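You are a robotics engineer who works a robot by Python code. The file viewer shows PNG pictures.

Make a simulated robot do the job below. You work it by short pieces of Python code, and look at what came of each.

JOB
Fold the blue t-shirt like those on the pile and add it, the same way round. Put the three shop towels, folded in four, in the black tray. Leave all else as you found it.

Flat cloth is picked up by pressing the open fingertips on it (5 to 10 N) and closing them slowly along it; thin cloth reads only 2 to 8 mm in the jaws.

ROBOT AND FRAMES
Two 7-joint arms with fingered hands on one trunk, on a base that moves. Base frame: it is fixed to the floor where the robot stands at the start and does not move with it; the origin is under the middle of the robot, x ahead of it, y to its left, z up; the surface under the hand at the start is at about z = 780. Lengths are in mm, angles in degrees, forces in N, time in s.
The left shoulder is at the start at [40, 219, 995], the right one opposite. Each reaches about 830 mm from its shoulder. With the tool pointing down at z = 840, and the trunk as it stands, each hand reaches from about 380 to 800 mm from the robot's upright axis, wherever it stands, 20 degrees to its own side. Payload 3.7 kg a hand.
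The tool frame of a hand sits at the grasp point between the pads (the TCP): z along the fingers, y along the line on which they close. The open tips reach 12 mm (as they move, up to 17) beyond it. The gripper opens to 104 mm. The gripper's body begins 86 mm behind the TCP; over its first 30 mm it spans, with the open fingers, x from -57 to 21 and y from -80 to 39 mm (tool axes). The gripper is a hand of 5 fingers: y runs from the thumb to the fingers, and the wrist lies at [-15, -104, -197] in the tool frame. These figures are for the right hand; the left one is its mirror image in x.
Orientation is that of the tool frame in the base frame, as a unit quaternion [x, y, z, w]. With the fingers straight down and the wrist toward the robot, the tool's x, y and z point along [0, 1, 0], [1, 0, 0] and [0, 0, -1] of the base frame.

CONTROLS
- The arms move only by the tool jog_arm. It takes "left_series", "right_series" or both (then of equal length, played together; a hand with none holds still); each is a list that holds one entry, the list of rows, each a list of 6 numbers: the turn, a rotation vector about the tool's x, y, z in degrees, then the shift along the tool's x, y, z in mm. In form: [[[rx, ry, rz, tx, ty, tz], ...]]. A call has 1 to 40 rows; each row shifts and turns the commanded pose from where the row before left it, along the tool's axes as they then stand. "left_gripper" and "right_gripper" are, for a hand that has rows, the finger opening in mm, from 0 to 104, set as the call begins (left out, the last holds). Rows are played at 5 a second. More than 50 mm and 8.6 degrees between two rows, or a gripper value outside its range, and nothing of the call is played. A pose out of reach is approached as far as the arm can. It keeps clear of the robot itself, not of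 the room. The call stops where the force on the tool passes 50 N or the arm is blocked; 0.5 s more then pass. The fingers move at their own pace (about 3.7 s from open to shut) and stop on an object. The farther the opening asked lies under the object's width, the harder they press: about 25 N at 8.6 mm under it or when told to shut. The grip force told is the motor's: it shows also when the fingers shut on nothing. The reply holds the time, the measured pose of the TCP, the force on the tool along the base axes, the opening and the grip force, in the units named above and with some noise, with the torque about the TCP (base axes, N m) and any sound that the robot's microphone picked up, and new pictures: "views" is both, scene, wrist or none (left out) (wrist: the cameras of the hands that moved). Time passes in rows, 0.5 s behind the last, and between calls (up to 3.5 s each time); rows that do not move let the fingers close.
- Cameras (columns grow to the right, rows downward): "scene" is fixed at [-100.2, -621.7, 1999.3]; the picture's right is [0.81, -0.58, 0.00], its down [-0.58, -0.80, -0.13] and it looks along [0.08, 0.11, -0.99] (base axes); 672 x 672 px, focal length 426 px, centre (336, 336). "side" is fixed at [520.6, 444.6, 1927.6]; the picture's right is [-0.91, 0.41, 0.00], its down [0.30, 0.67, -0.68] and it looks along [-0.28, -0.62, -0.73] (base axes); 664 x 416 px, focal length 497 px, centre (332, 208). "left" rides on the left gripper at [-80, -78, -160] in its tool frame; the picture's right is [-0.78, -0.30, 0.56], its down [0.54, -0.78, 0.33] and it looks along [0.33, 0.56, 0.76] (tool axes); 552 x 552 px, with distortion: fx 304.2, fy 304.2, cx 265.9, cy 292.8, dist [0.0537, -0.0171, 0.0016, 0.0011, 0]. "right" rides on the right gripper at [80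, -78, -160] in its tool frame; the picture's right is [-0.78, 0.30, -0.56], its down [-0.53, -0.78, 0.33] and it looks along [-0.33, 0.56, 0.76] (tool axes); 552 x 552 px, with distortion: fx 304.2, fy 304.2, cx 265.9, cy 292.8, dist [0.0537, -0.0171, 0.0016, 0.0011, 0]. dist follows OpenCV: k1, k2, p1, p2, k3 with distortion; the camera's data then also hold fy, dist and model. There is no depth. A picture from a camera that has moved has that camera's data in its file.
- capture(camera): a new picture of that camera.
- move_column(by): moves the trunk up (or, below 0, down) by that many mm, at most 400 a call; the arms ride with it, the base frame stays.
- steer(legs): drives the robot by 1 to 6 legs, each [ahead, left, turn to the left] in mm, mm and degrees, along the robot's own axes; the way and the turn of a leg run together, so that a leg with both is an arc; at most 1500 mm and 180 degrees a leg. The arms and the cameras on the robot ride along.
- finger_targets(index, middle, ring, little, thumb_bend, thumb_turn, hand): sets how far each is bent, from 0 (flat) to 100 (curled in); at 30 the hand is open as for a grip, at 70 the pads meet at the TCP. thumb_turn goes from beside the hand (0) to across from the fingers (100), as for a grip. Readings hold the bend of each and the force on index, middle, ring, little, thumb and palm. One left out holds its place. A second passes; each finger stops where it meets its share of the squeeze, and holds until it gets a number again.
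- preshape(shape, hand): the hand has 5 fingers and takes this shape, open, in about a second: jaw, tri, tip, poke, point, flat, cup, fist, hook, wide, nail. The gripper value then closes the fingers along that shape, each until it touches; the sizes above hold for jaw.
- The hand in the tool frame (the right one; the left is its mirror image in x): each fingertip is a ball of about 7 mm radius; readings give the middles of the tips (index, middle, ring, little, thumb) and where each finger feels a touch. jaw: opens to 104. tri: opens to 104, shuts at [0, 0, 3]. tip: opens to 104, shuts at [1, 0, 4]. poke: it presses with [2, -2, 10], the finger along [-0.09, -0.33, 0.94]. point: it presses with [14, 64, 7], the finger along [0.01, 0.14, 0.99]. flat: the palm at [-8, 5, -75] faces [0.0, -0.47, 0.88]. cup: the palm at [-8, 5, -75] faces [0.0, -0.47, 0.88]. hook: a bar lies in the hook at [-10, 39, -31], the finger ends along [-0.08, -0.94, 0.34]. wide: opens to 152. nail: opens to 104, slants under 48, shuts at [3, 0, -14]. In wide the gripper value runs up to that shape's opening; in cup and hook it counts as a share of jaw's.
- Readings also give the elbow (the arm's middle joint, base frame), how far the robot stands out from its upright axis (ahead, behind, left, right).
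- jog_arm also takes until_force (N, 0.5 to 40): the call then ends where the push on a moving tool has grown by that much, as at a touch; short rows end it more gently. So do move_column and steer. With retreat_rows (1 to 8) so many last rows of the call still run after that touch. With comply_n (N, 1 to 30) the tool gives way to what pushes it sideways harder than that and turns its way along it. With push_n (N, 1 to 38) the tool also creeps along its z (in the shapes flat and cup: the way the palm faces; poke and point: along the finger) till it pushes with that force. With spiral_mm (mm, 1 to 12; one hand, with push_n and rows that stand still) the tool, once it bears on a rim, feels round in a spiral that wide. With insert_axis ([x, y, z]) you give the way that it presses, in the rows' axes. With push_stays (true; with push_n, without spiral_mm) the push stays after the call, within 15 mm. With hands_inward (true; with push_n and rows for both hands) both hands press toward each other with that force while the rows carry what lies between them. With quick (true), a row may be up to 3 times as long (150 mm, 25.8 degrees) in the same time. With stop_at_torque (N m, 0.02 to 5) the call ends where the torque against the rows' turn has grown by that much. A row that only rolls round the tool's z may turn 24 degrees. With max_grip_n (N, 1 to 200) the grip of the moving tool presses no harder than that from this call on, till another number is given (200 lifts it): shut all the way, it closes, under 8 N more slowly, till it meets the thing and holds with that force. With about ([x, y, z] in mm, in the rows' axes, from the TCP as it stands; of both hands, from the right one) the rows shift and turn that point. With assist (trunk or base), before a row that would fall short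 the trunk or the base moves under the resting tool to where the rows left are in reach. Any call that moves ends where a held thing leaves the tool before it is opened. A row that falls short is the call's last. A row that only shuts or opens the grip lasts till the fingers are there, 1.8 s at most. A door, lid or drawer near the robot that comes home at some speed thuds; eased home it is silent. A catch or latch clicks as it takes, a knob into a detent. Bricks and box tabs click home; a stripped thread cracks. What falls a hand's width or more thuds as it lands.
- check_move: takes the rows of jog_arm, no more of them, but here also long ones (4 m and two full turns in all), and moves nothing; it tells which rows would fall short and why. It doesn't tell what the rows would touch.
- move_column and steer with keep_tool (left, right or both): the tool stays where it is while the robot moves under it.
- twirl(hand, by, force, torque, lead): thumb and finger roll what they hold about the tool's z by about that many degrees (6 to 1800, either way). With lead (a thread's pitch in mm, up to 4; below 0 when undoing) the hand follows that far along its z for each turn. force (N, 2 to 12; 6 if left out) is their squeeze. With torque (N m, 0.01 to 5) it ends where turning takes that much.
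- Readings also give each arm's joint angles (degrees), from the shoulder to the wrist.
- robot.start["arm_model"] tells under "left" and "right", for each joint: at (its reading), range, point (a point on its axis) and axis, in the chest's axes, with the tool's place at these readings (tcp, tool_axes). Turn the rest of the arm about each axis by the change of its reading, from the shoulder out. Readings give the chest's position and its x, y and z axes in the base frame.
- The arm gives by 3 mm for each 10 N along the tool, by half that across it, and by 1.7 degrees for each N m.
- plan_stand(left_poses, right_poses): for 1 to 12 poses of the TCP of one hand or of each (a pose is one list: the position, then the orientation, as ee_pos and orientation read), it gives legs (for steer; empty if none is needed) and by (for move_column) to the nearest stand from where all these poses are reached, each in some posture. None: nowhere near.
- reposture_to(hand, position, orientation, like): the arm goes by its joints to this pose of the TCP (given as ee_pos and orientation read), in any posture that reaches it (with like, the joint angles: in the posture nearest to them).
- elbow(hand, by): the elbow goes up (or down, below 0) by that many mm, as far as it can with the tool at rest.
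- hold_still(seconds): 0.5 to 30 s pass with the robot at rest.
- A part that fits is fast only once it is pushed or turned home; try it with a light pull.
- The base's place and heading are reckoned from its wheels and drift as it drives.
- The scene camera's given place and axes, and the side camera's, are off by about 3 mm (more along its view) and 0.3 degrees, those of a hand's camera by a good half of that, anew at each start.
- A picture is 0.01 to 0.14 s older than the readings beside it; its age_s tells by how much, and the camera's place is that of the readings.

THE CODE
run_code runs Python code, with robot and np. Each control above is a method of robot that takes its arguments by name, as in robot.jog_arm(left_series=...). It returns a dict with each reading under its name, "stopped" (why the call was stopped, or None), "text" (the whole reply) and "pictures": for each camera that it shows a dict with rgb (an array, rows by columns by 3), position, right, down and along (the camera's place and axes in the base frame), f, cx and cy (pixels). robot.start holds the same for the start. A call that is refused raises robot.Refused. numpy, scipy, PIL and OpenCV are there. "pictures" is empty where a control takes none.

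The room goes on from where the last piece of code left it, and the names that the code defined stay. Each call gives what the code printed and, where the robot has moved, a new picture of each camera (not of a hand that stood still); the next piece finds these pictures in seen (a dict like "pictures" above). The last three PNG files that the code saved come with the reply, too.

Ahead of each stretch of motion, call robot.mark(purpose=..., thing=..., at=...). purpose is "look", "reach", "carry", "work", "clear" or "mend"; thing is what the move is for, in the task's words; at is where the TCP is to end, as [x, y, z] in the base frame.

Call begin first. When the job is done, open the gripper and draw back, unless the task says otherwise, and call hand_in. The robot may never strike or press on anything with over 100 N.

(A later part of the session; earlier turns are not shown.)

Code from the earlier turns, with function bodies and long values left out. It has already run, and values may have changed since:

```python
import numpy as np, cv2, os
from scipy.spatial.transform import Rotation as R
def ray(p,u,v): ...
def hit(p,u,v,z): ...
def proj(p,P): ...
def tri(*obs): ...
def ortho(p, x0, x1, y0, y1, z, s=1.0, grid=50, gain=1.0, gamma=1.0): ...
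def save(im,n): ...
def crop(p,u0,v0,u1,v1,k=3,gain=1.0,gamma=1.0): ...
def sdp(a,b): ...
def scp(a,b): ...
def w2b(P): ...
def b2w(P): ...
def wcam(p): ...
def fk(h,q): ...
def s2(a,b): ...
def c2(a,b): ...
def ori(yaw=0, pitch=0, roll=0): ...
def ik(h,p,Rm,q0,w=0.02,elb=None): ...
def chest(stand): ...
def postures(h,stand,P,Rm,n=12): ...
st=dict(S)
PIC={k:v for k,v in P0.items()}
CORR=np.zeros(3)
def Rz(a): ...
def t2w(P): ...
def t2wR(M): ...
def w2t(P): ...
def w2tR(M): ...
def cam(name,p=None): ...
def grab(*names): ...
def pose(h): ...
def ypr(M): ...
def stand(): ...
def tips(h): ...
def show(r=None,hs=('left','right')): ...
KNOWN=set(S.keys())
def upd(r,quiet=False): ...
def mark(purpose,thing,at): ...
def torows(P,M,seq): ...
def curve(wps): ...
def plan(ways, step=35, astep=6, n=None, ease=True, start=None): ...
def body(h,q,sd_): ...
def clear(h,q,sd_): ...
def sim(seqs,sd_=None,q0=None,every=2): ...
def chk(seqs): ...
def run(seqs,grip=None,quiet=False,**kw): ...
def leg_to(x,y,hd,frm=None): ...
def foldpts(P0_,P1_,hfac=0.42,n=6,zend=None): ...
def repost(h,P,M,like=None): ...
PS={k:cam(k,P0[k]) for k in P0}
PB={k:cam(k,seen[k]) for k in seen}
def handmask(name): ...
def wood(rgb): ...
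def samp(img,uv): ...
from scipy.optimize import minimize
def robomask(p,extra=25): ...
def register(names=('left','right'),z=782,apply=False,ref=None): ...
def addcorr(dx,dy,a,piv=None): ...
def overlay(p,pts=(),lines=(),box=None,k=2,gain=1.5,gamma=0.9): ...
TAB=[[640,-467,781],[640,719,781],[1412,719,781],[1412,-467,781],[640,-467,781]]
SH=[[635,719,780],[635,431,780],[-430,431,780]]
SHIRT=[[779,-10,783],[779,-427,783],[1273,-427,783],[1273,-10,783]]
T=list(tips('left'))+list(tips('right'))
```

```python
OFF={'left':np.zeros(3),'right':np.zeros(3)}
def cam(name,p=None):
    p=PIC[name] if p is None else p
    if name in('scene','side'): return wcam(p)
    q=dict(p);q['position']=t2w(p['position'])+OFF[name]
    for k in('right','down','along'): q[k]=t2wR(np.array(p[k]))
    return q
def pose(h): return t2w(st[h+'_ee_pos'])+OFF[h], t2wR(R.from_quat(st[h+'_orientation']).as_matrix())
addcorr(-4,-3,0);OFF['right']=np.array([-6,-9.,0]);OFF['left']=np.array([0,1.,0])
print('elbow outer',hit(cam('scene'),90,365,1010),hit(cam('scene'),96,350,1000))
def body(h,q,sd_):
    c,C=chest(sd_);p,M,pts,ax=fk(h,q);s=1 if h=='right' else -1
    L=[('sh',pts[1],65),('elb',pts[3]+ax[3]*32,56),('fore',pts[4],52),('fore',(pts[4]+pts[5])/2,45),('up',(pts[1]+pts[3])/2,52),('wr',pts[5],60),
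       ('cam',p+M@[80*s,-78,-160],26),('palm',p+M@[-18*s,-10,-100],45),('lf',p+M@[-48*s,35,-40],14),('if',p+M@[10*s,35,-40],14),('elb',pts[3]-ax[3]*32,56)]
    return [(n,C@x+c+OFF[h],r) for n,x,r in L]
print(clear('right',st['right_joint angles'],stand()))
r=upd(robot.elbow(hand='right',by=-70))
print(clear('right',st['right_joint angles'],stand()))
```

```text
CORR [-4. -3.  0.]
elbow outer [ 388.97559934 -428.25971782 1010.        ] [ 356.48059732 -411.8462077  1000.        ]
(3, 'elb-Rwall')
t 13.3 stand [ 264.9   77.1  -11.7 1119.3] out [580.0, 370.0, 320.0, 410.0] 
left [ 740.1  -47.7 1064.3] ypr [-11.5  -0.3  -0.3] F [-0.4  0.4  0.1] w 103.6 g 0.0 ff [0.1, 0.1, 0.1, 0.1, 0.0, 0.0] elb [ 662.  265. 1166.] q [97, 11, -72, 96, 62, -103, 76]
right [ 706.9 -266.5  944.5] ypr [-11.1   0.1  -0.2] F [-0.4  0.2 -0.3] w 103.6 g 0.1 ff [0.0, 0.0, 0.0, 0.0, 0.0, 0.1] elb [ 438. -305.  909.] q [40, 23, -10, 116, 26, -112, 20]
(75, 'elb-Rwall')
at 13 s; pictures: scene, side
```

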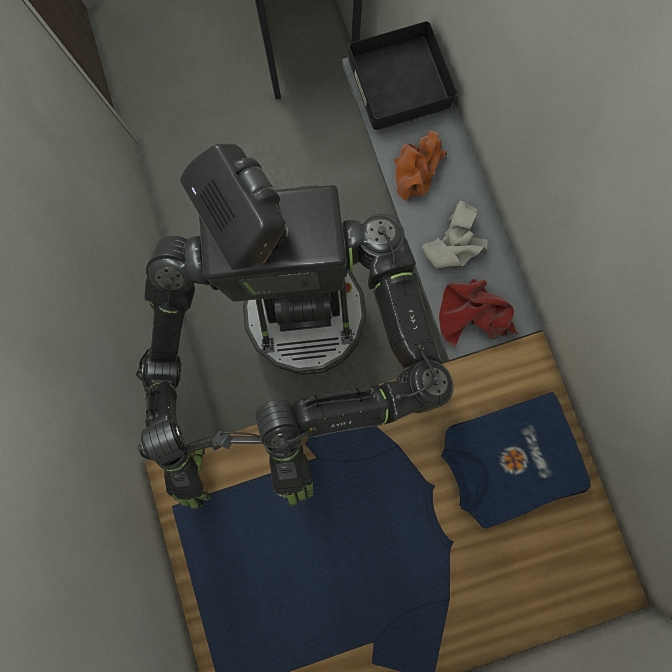

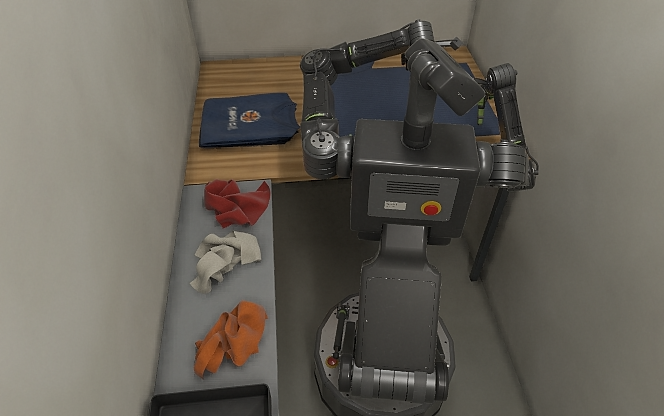

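```python
L0=np.array([697,78,825.]);R0=np.array([808,-385,825.])
sq=plan({'left':[(L0+[5,-15,60],ori(15)),(L0,ori(18))],'right':[(R0+[-10,12,35],ori(-12)),(R0,ori(-12))]})
sim(sq);chk(sq)
mark('reach','blue t-shirt',L0)
r=run(sq,{'left':36,'right':36})
print(st['left_fingertips'],st['right_fingertips'],clear('right',st['right_joint angles'],stand()))
```

```text
sim left 11 rows; clearance (99, 'palm-table', 10) ikerr 0.0 q [  72.   26.  -91.  119.   39. -109.  116.] elb [ 646.  349. 1027.]
sim right 11 rows; clearance (11, 'lf-Rwall', 10) ikerr 0.0 q [ 42.  25.  -8.  74.  26. -77.   1.] elb [ 435. -316.  919.]
check: every row is in reach
  > left joints allow a turn about the tool's z of: [90.0, -60.0]
  > right joints allow a turn about the tool's z of: [100.0, -60.0]
t 16.5 stand [ 264.9   77.1  -11.7 1120.6] out [690.0, 370.0, 400.0, 430.0] 
left [696.4  79.5 826.2] ypr [18.1 -0.1  0. ] F [-0.   0.1  0.1] w 36.6 g 0.0 ff [0.1, 0.0, 0.0, 0.1, 0.0, 0.1] elb [ 660.  340. 1091.] q [85, 25, -105, 119, 48, -100, 127]
right [ 807.4 -384.2  824.7] ypr [-12.   -0.2  -0.2] F [-0.6  0.1 -0.1] w 36.3 g 0.0 ff [0.1, 0.1, 0.1, 0.0, 0.0, 0.0] elb [ 435. -322.  922.] q [42, 27, -12, 76, 27, -77, 4]
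[[-5.8, 25.7, 4.4], [11.6, 24.9, 4.2], [26.8, 24.9, 0.3], [42.2, 28.3, -12.6], [0.4, -24.9, 3.5]] [[6.7, 24.8, 3.8], [-10.5, 24.9, 3.9], [-27.1, 24.8, 0.0], [-42.7, 26.8, -12.5], [0.3, -25.4, 3.0]] (19, 'lf-Rwall')
at 17 s; pictures: scene, right, left, side
```

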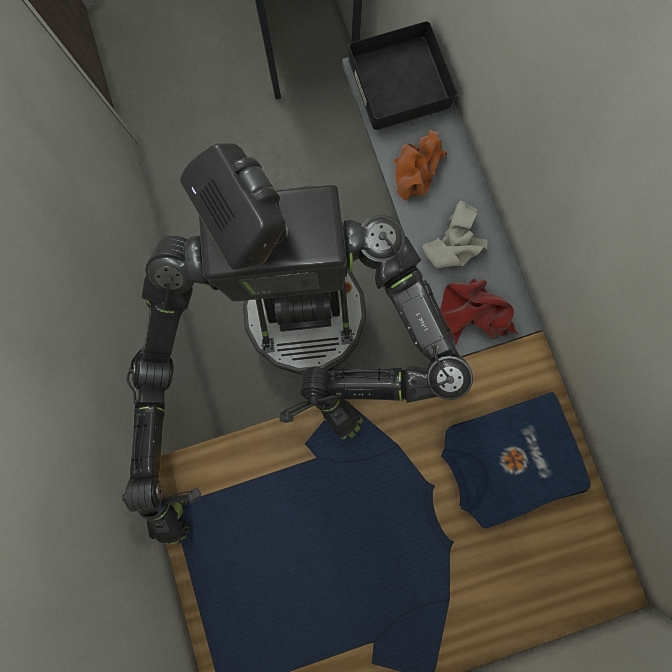

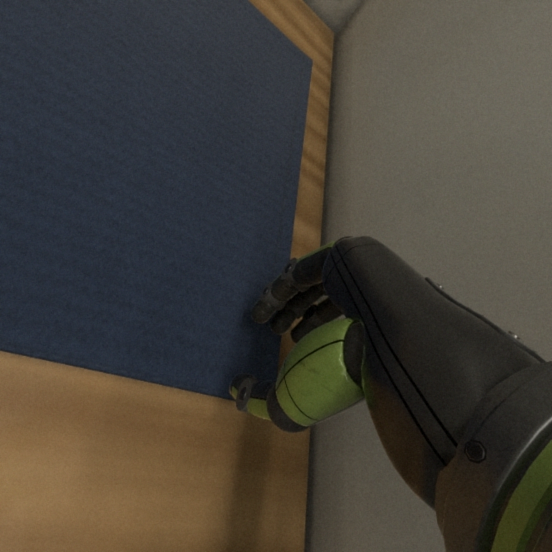

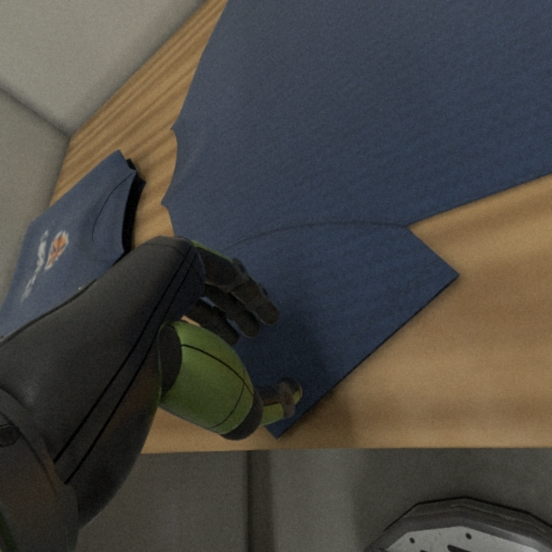

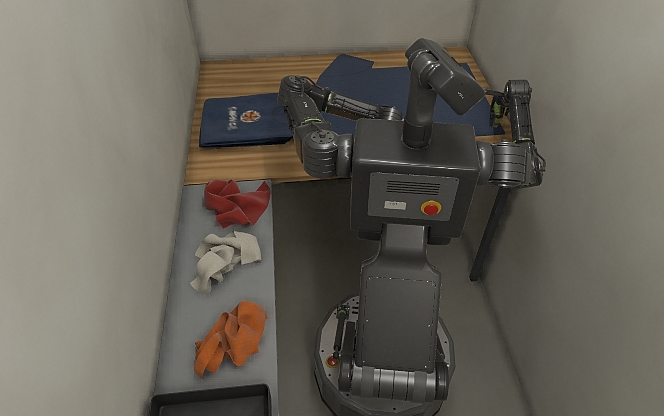

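```python
def handview(h,z=783,half=110,s=2.6,gain=1.8,gamma=0.85,c=None):
    P,M=pose(h);c=P if c is None else c
    x0,x1,y0,y1=int(c[0]-half),int(c[0]+half),int(c[1]-half),int(c[1]+half)
    im=ortho(cam(h),x0,x1,y0,y1,z,s,20 if half<130 else 50,gain,gamma)
    for t in list(tips(h)): cv2.circle(im,(int((y1-t[1])*s),int((x1-t[0])*s)),int(7*s),(255,0,255),1,cv2.LINE_AA)
    cv2.drawMarker(im,(int((y1-P[1])*s),int((x1-P[0])*s)),(255,0,0),0,10)
    return im
def hs(*ims):
    H=max(i.shape[0] for i in ims);return np.hstack([np.pad(i,((0,H-i.shape[0]),(0,0),(0,0))) for i in ims])
save(hs(handview('left'),handview('right',gain=2.4)),'a')
```

```text
at 17 s; pictures: a.png
```

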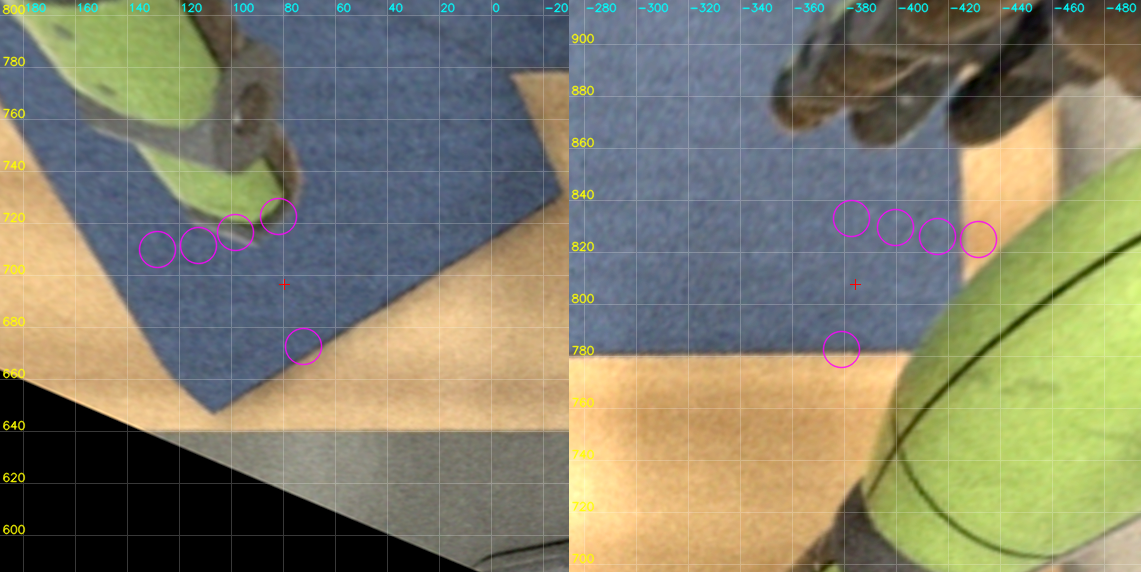

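```python
def still(hs_,n,grip=None,quiet=False,**kw):
    a={h+'_series':[[[0.]*6]*n] for h in hs_}
    for h,g in (grip or {}).items(): a[h+'_gripper']=g
    return upd(robot.jog_arm(**a,**kw),quiet)
B2=('left','right')
sq=plan({'left':[([699,80,802],ori(18))],'right':[([811,-385,802],ori(-12))]},n=2,ease=False)
run(sq,quiet=True)
still(B2,5,push_n=7)
r=still(B2,9,{'left':0,'right':0},push_n=7)
```

```text
> left joints allow a turn about the tool's z of: [90.0, -60.0]
  > right joints allow a turn about the tool's z of: [100.0, -60.0]
  > left_mean force: [0.07, -0.01, 1.65]
  > right_mean force: [0.13, 0.16, 1.27]
  > left joints allow a turn about the tool's z of: [90.0, -60.0]
  > right joints allow a turn about the tool's z of: [100.0, -60.0]
t 18.6 stand [ 264.9   77.1  -11.7 1120.8] out [690.0, 370.0, 400.0, 420.0] 
left [698.7  79.9 793.1] ypr [18.1  0.1 -0.2] F [0.2 0.7 6.9] w 37.0 g 0.1 ff [0.1, 0.0, 0.0, 0.1, 0.0, 0.0] elb [ 657.  337. 1070.] q [81, 24, -107, 116, 43, -98, 127]
right [ 811.5 -385.3  792.7] ypr [-11.9   0.3   0.3] F [-0.5  0.7  4.7] w 36.3 g 0.0 ff [0.0, 0.0, 0.1, 0.0, 0.1, 0.0] elb [ 432. -316.  914.] q [40, 26, -12, 72, 27, -71, 3]
  > left_mean force: [-0.07, 0.88, 7.02]
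  > right_mean force: [1.15, 0.17, 6.87]
  > left joints allow a turn about the tool's z of: [90.0, -60.0]
  > right joints allow a turn about the tool's z of: [100.0, -60.0]
t 22.6 stand [ 264.9   77.1  -11.7 1120.7] out [670.0, 370.0, 400.0, 420.0] 
left [699.5  79.9 793.6] ypr [17.7  0.2 -0.2] F [-1.2 -0.5  6.1] w 0.0 g 24.9 ff [0.1, 0.0, 0.1, 0.1, 0.1, 0.0] elb [ 657.  338. 1071.] q [81, 24, -107, 116, 43, -97, 127]
right [ 812.1 -384.1  793.2] ypr [-11.9   0.4   0.3] F [0.2 1.2 7.1] w 0.0 g 25.2 ff [0.0, 0.0, 0.1, 0.0, 0.0, 0.0] elb [ 432. -316.  914.] q [40, 26, -12, 72, 27, -71, 3]
at 23 s; pictures: scene, right, left, side
```

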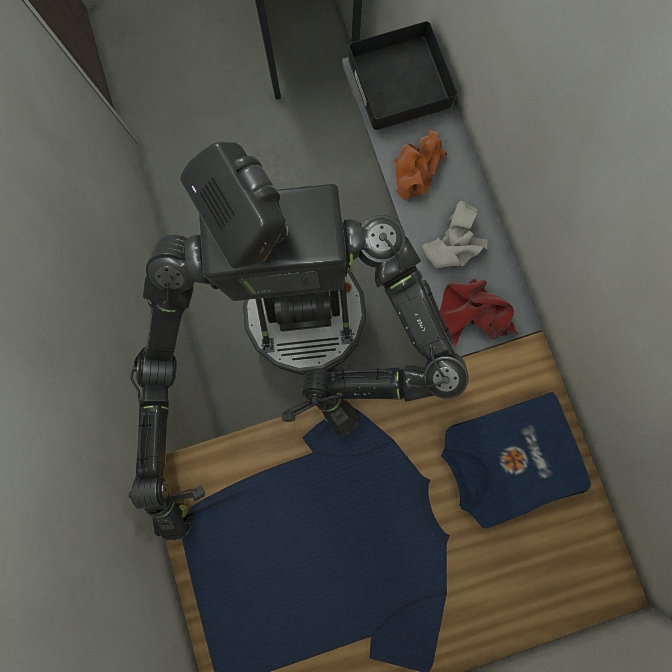

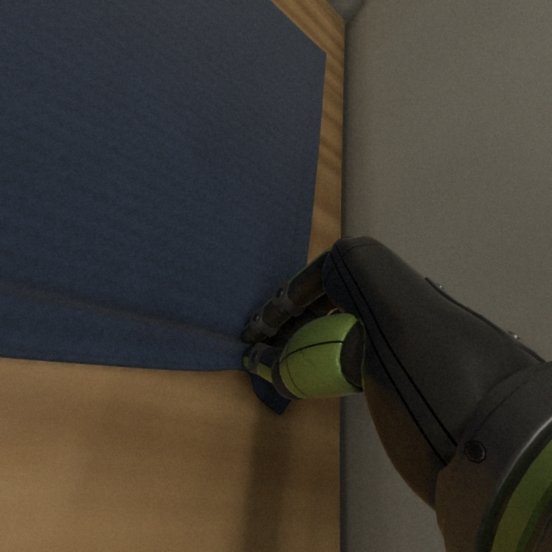

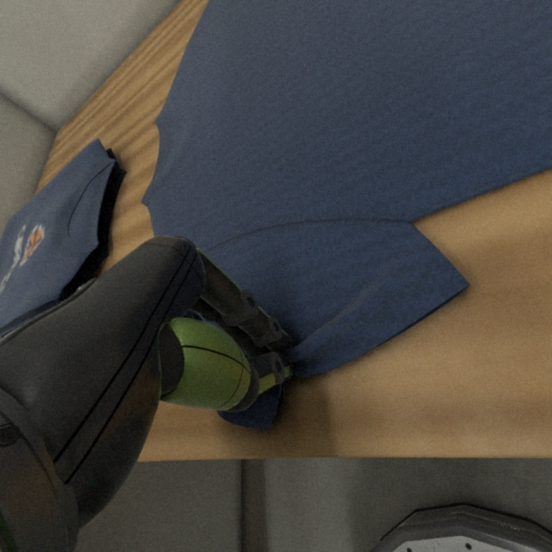

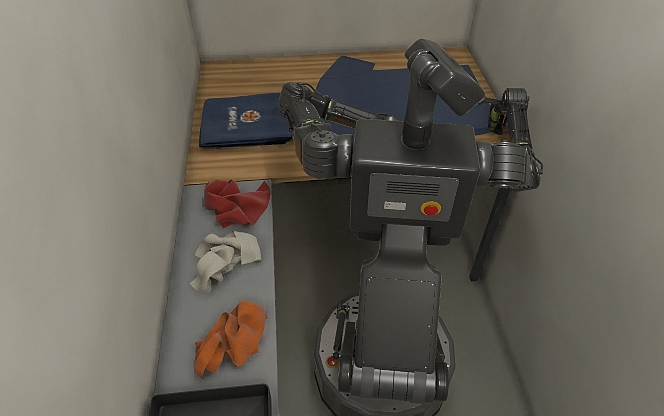

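```python
KNOWN|={'left joints allow a turn about the tool\'s z of','right joints allow a turn about the tool\'s z of'}
sq=plan({'left':[([690,82,806],ori(18)),([597,102,808],ori(12,-8))],'right':[([803,-382,805],ori(-12)),([709,-362,805],ori(-12))]},step=16)
sim(sq);chk(sq)
mark('work','blue t-shirt',[597,102,808])
r=run(sq)
def top(x0=550,x1=1450,y0=-520,y1=760,z=783,s=1.0,gain=1.5,name='scene',grid=50,gamma=1.0): return ortho(cam(name),x0,x1,y0,y1,z,s,grid,gain,gamma)
save(top(),'a')
```

```text
sim left 10 rows; clearance (73, 'palm-table', 0) ikerr 0.0 q [  80.   28. -106.  135.   48. -102.  132.] elb [ 653.  358. 1065.]
sim right 10 rows; clearance (12, 'lf-Rwall', 0) ikerr 0.0 q [ 21.  33.  -4. 101.  31. -81.  10.] elb [ 337. -337.  881.]
check: every row is in reach
t 25.1 stand [ 264.9   77.1  -11.7 1119.1] out [570.0, 370.0, 420.0, 460.0] 
left [596.4 101.6 805.4] ypr [12.3 -7.9  0.4] F [ 0.1 -0.3  0.1] w 0.0 g 25.0 ff [0.0, 0.0, 0.1, 0.1, 0.0, 0.1] elb [ 652.  355. 1062.] q [80, 28, -106, 135, 48, -103, 133]
right [ 707.7 -362.7  800.4] ypr [-11.9  -0.1  -0.3] F [-0.1 -0.3 -0.3] w 0.0 g 25.4 ff [0.0, 0.0, 0.0, 0.0, 0.0, 0.1] elb [ 342. -335.  877.] q [21, 33, -5, 102, 30, -82, 11]
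at 25 s; pictures: scene, right, left, side, a.png
```

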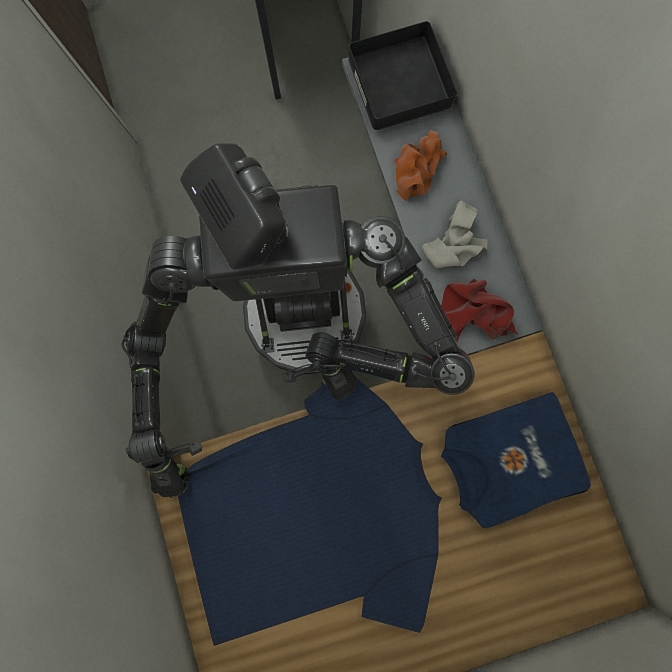

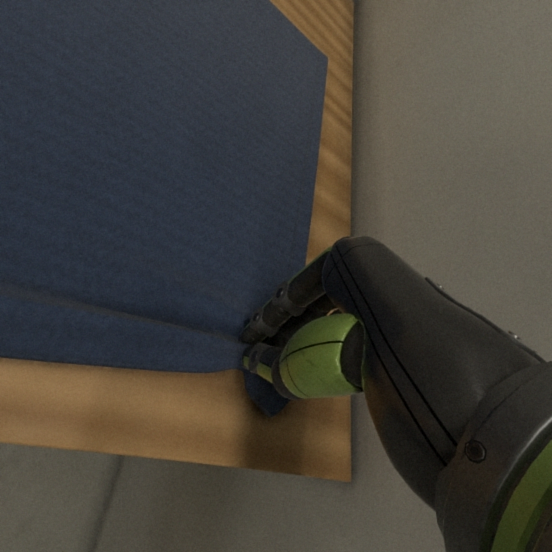

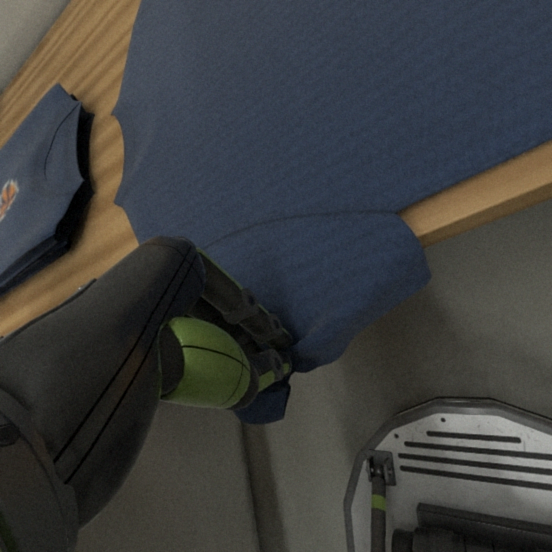

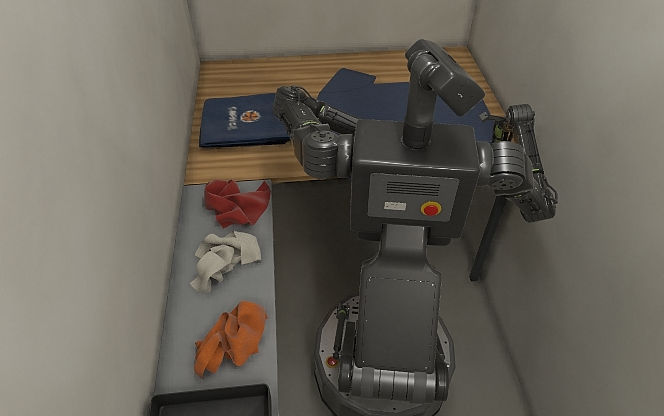

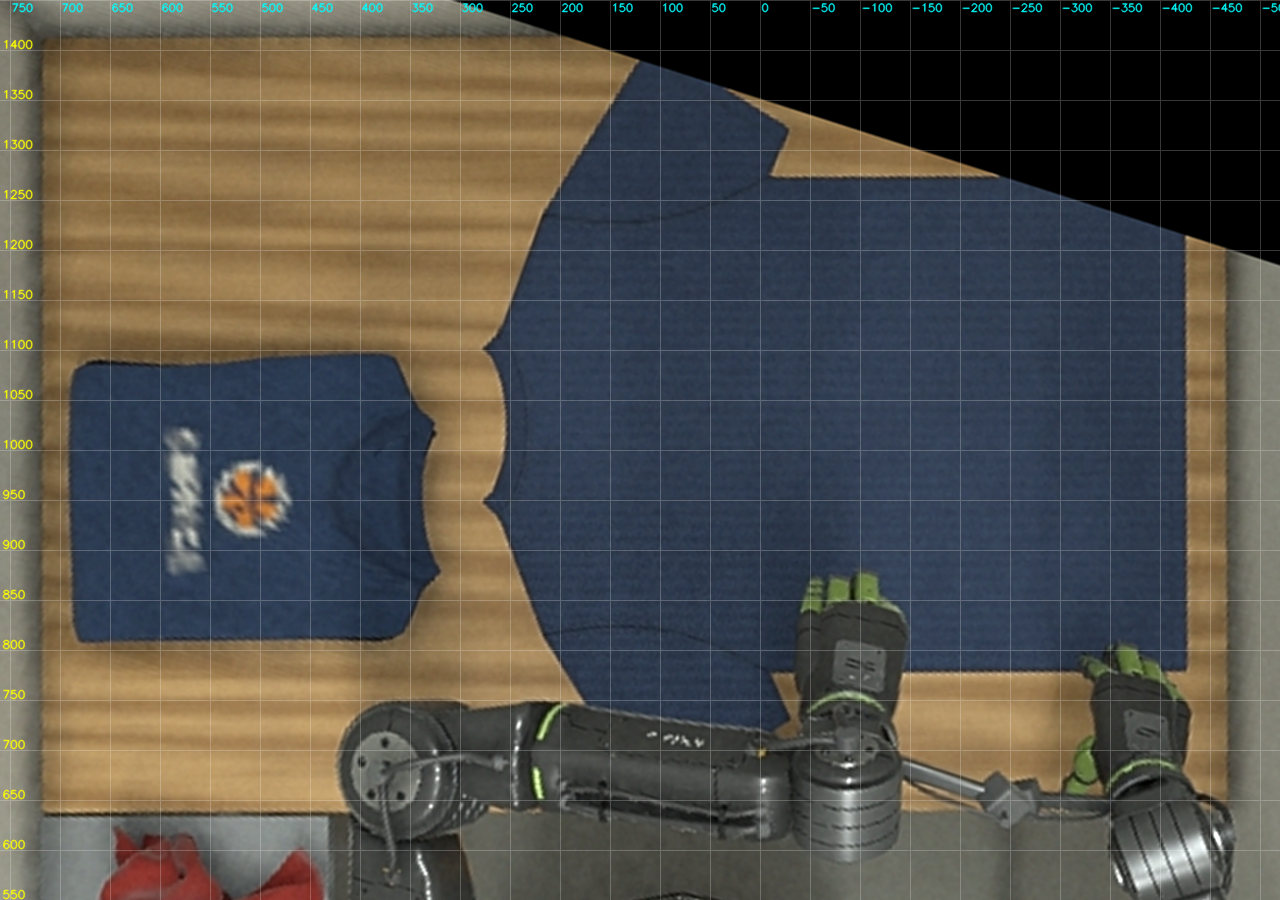

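```python
def top(x0=550,x1=1450,y0=-520,y1=760,z=783,s=1.0,gain=1.5,name='scene',grid=50,gamma=1.0): return ortho(grab(name)[0],x0,x1,y0,y1,z,s,grid,gain,gamma)
save(top(520,1350,-480,420,s=1.3),'a')
grab('left','right')
save(hs(crop(cam('left'),200,280,400,440,4,2,0.8),crop(cam('right'),160,280,320,440,4,2.6,0.8)),'b')
```

```text
at 29 s; pictures: a.png, b.png
```

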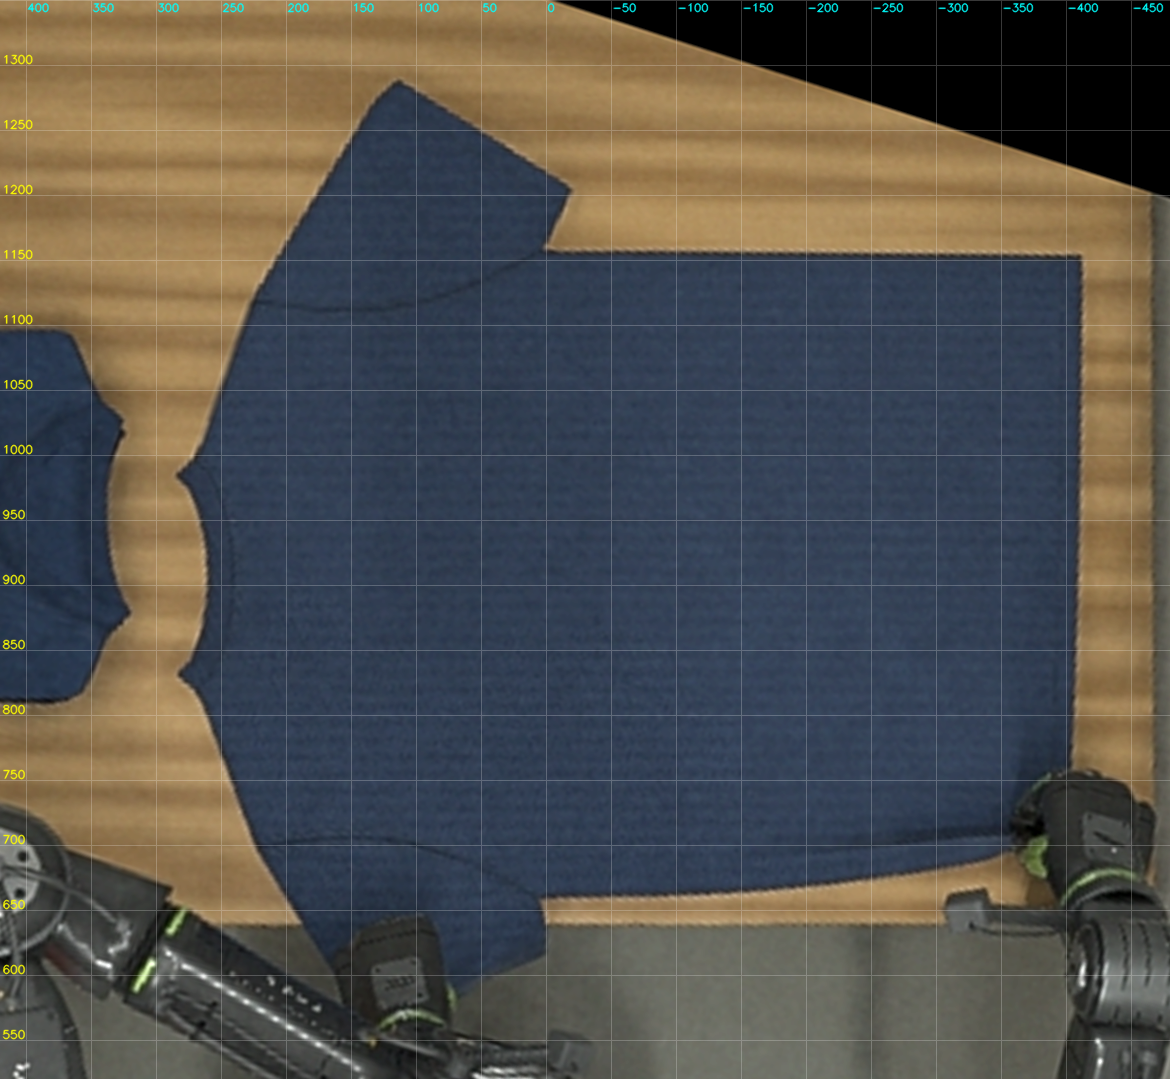

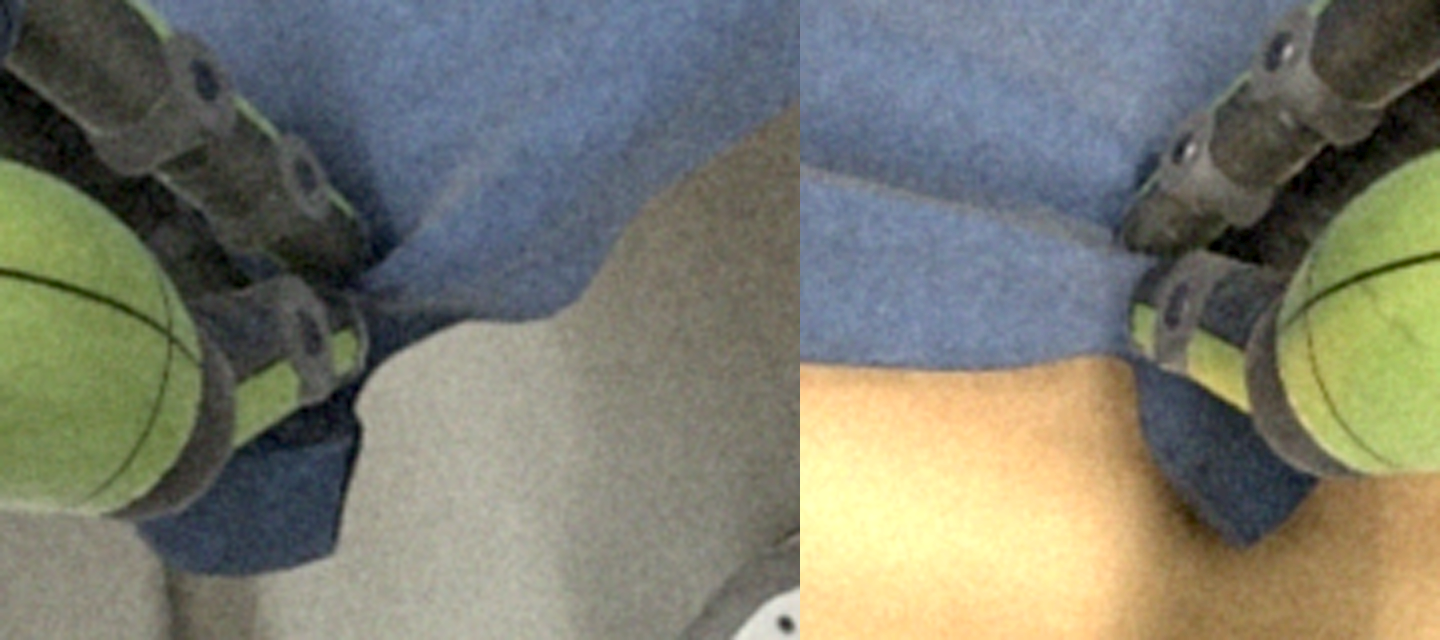

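```python
def blend(a,b,n): return [np.array(a,float)+(np.array(b,float)-np.array(a,float))*(k+1)/n for k in range(n)]
pl,pr=pose('left')[0],pose('right')[0]
lw=list(zip(foldpts(pl,[930,98,815],0.40),[ori(*a) for a in blend((12,-8,0),(-12,-20,0),6)]))
rw=list(zip(foldpts(pr,[822,-363,812],0.42),[ori(*a) for a in blend((-12,0,0),(-10,-22,0),6)]))
sq=plan({'left':lw,'right':rw},step=22)
sim(sq);chk(sq)
mark('work','blue t-shirt',[930,98,815])
r=run(sq)
save(top(520,1350,-480,420,s=1.3),'a')
```

```text
sim left 24 rows; clearance (86, 'palm-table', 23) ikerr 0.0 q [ 82.  15. -90.  41.  78. -68.  28.] elb [ 663.  284. 1074.]
sim right 24 rows; clearance (30, 'wr-Rwall', 23) ikerr 0.0 q [ 64.  18. -21.  37.  28. -84.  -4.] elb [ 516. -292. 1006.]
check: every row is in reach
t 34.7 stand [ 264.9   77.1  -11.7 1119.3] out [720.0, 370.0, 350.0, 380.0] 
left [930.3  97.8 813.8] ypr [-11.7 -19.8  -0.1] F [-1.  -0.8  0.7] w 0.0 g 24.8 ff [0.0, 0.1, 0.0, 0.0, 0.0, 0.0] elb [ 662.  289. 1074.] q [82, 16, -89, 44, 77, -68, 30]
right [ 822.7 -363.7  811.5] ypr [-10.  -22.5  -0.2] F [-0.3  0.3 -0.3] w 0.0 g 25.2 ff [0.0, 0.1, 0.0, 0.0, 0.0, 0.1] elb [ 520. -290. 1004.] q [64, 18, -21, 39, 28, -85, -3]
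at 35 s; pictures: scene, right, left, side, a.png
```

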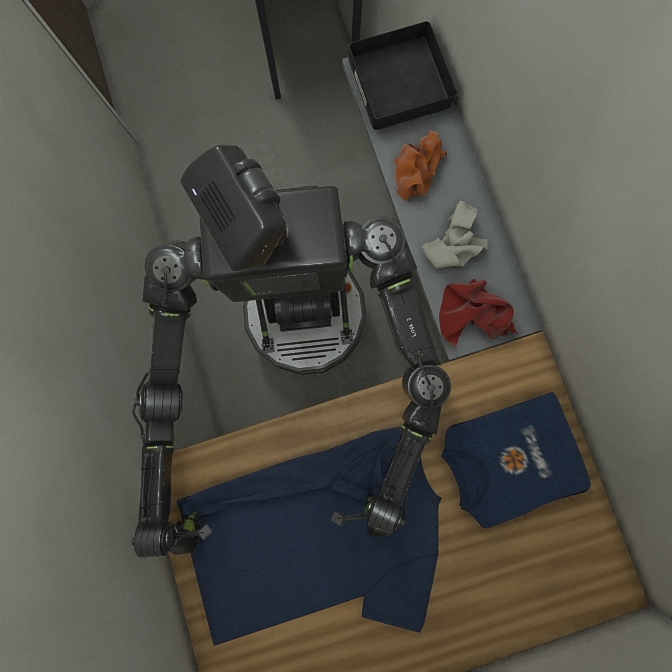

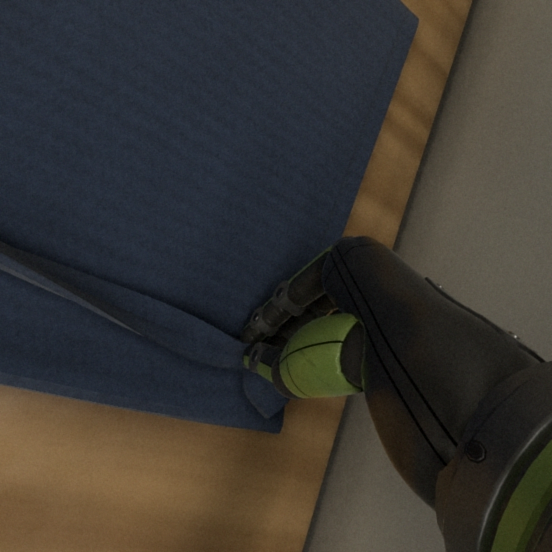

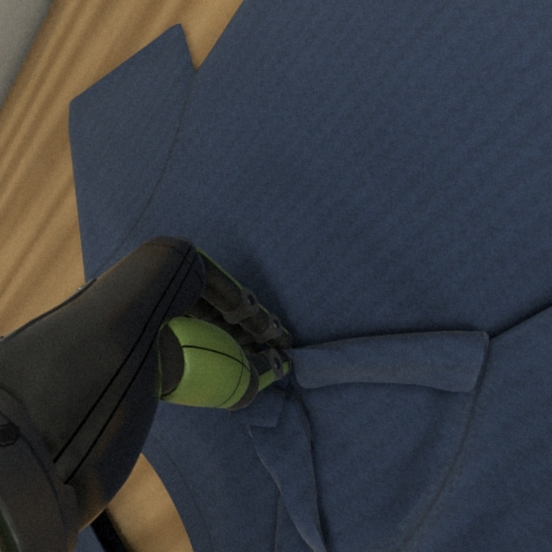

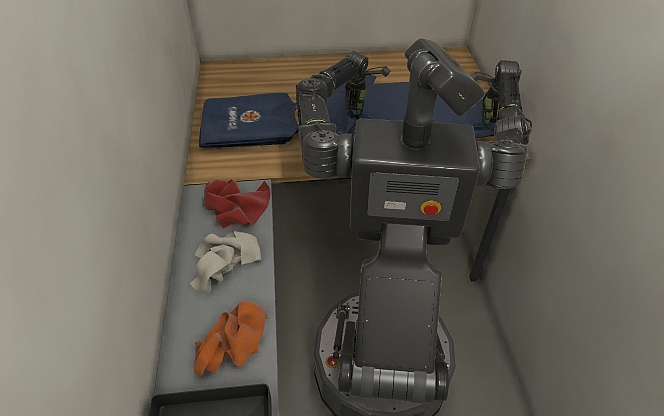

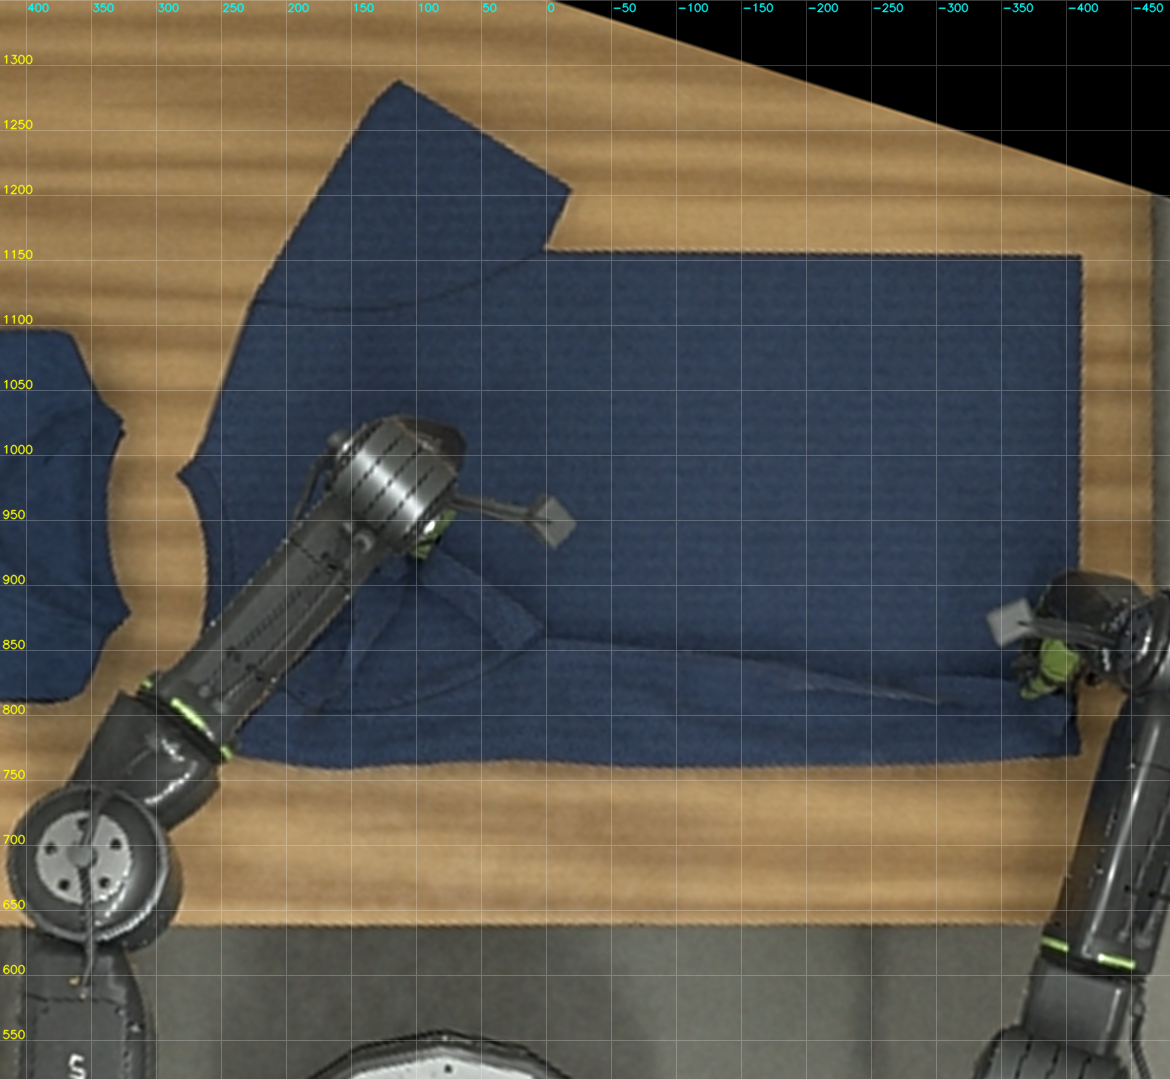

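```python
sq=plan({'left':[([944,99,803],ori(-12,-14))],'right':[([830,-364,802],ori(-10,-16))]},n=3,ease=False)
run(sq,quiet=True)
mark('clear','blue t-shirt',[1015,100,802])
a=plan({'left':[([958,99,803],ori(-12,-8))],'right':[([844,-364,802],ori(-10,-9))]},n=5,ease=False)
b=plan({'left':[([1020,100,801],ori(-12,8))],'right':[([905,-365,800],ori(-10,6))]},n=6,ease=False,start={h:a[h][-1] for h in a})
sq={h:a[h]+b[h] for h in a}
sim(sq);chk(sq)
r=run(sq,{'left':30,'right':30})
save(top(640,1350,-480,420,s=1.3),'a')
```

```text
sim left 11 rows; clearance (73, 'palm-table', 10) ikerr 0.0 q [ 77.  18. -92.  43.  56. -39.  43.] elb [ 658.  301. 1050.]
sim right 11 rows; clearance (31, 'lf-Rwall', 0) ikerr 0.0 q [ 55.  18. -17.  45.  27. -55.  -3.] elb [ 496. -286.  963.]
check: every row is in reach
t 43.5 stand [ 264.9   77.1  -11.7 1118.7] out [790.0, 370.0, 370.0, 380.0] 
left [1020.2  100.3  800.9] ypr [-12.2   8.2  -0. ] F [0.2 0.1 0.3] w 31.4 g 0.0 ff [0.1, 0.0, 0.0, 0.0, 0.0, 0.0] elb [ 658.  307. 1053.] q [78, 19, -94, 46, 56, -39, 45]
right [ 904.8 -364.6  799.1] ypr [-10.1   5.9  -0.2] F [-0.3  0.1  0.1] w 31.1 g 0.0 ff [0.1, 0.0, 0.0, 0.0, 0.0, 0.0] elb [ 497. -284.  957.] q [54, 18, -17, 48, 25, -56, -1]
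at 44 s; pictures: scene, right, left, side, a.png
```

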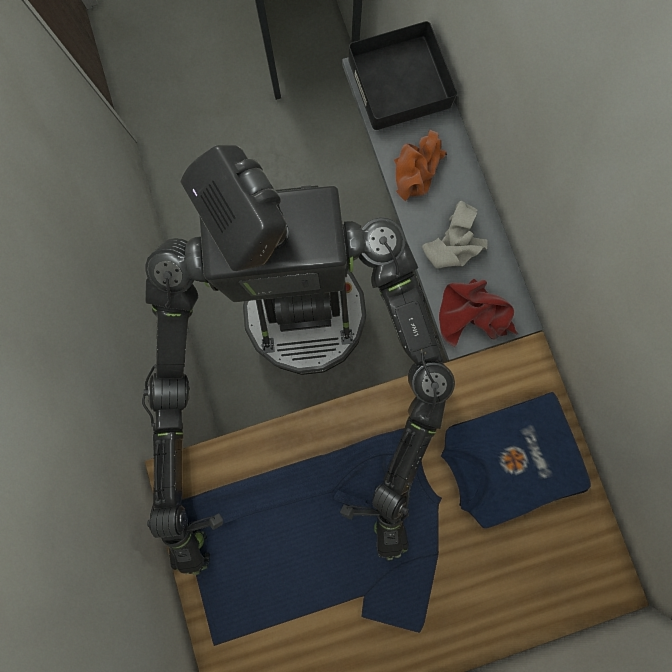

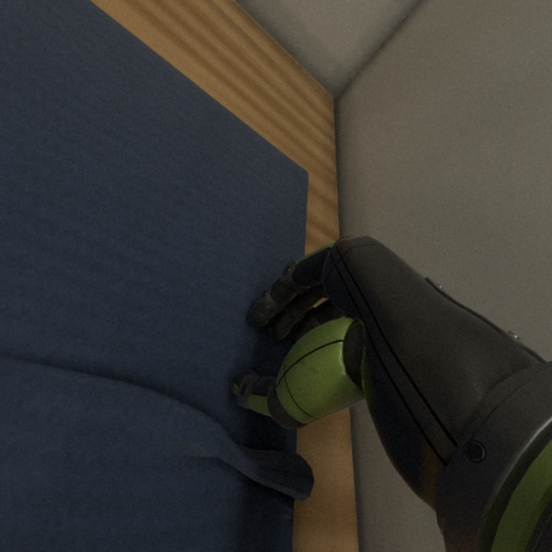

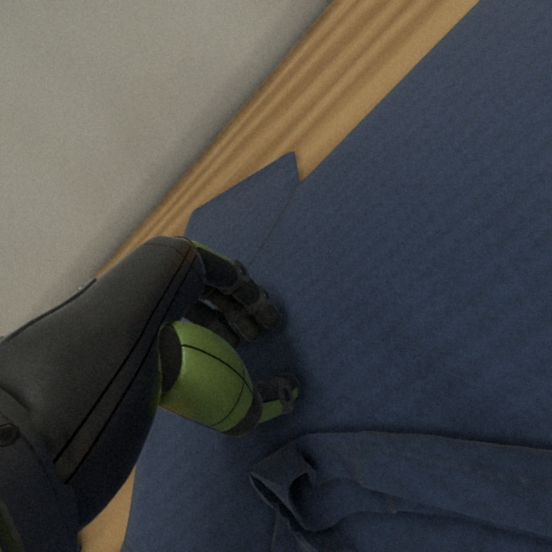

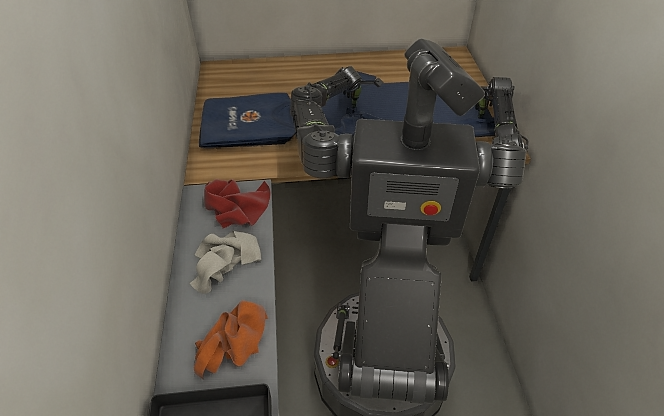

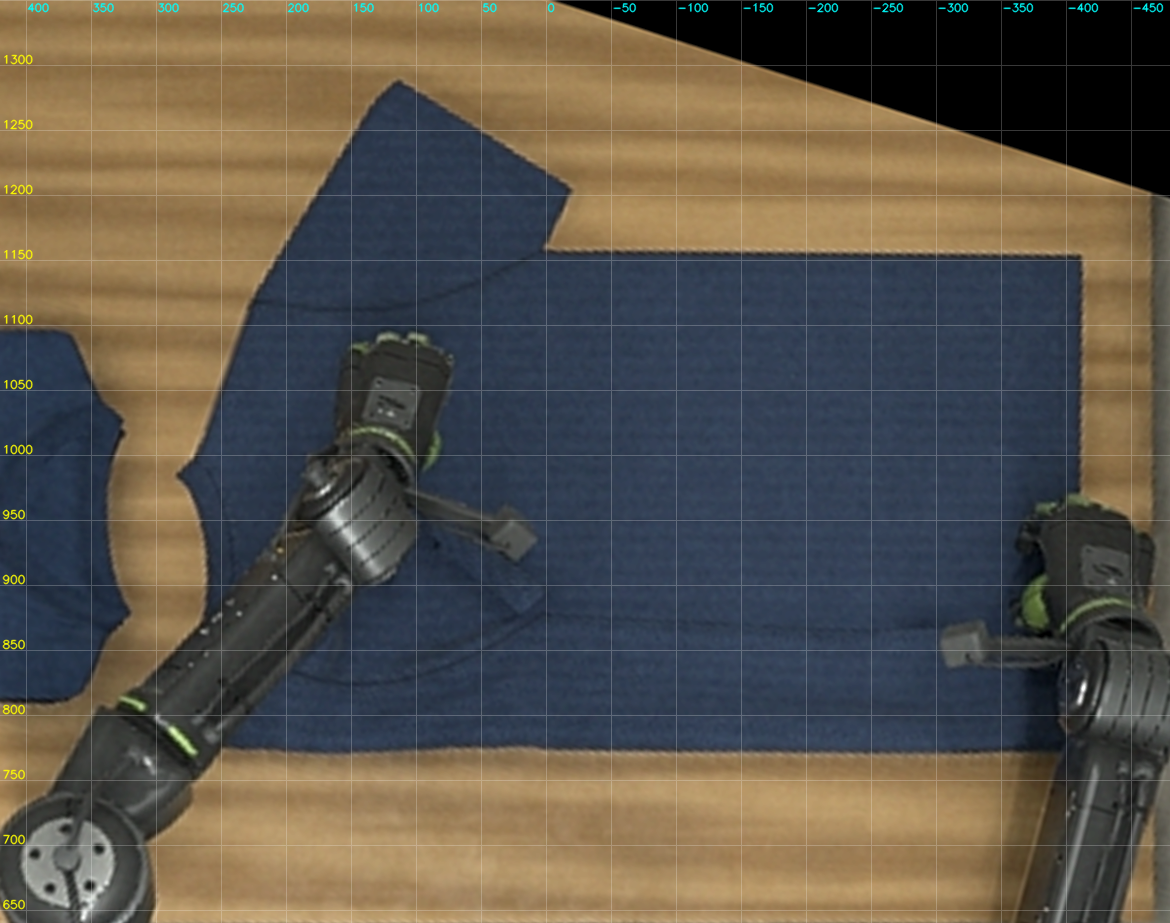

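```python
grab('left','right')
save(hs(crop(cam('left'),200,370,552,552,3,2.4,0.9)),'a')
save(hs(crop(cam('right'),100,350,360,552,4,2.8,0.9)),'b')
save(hs(handview('left',788,110,c=[940,70],gain=2.4),handview('right',788,110,c=[840,-360],gain=2.8)),'c')
```

```text
at 44 s; pictures: a.png, b.png, c.png
```

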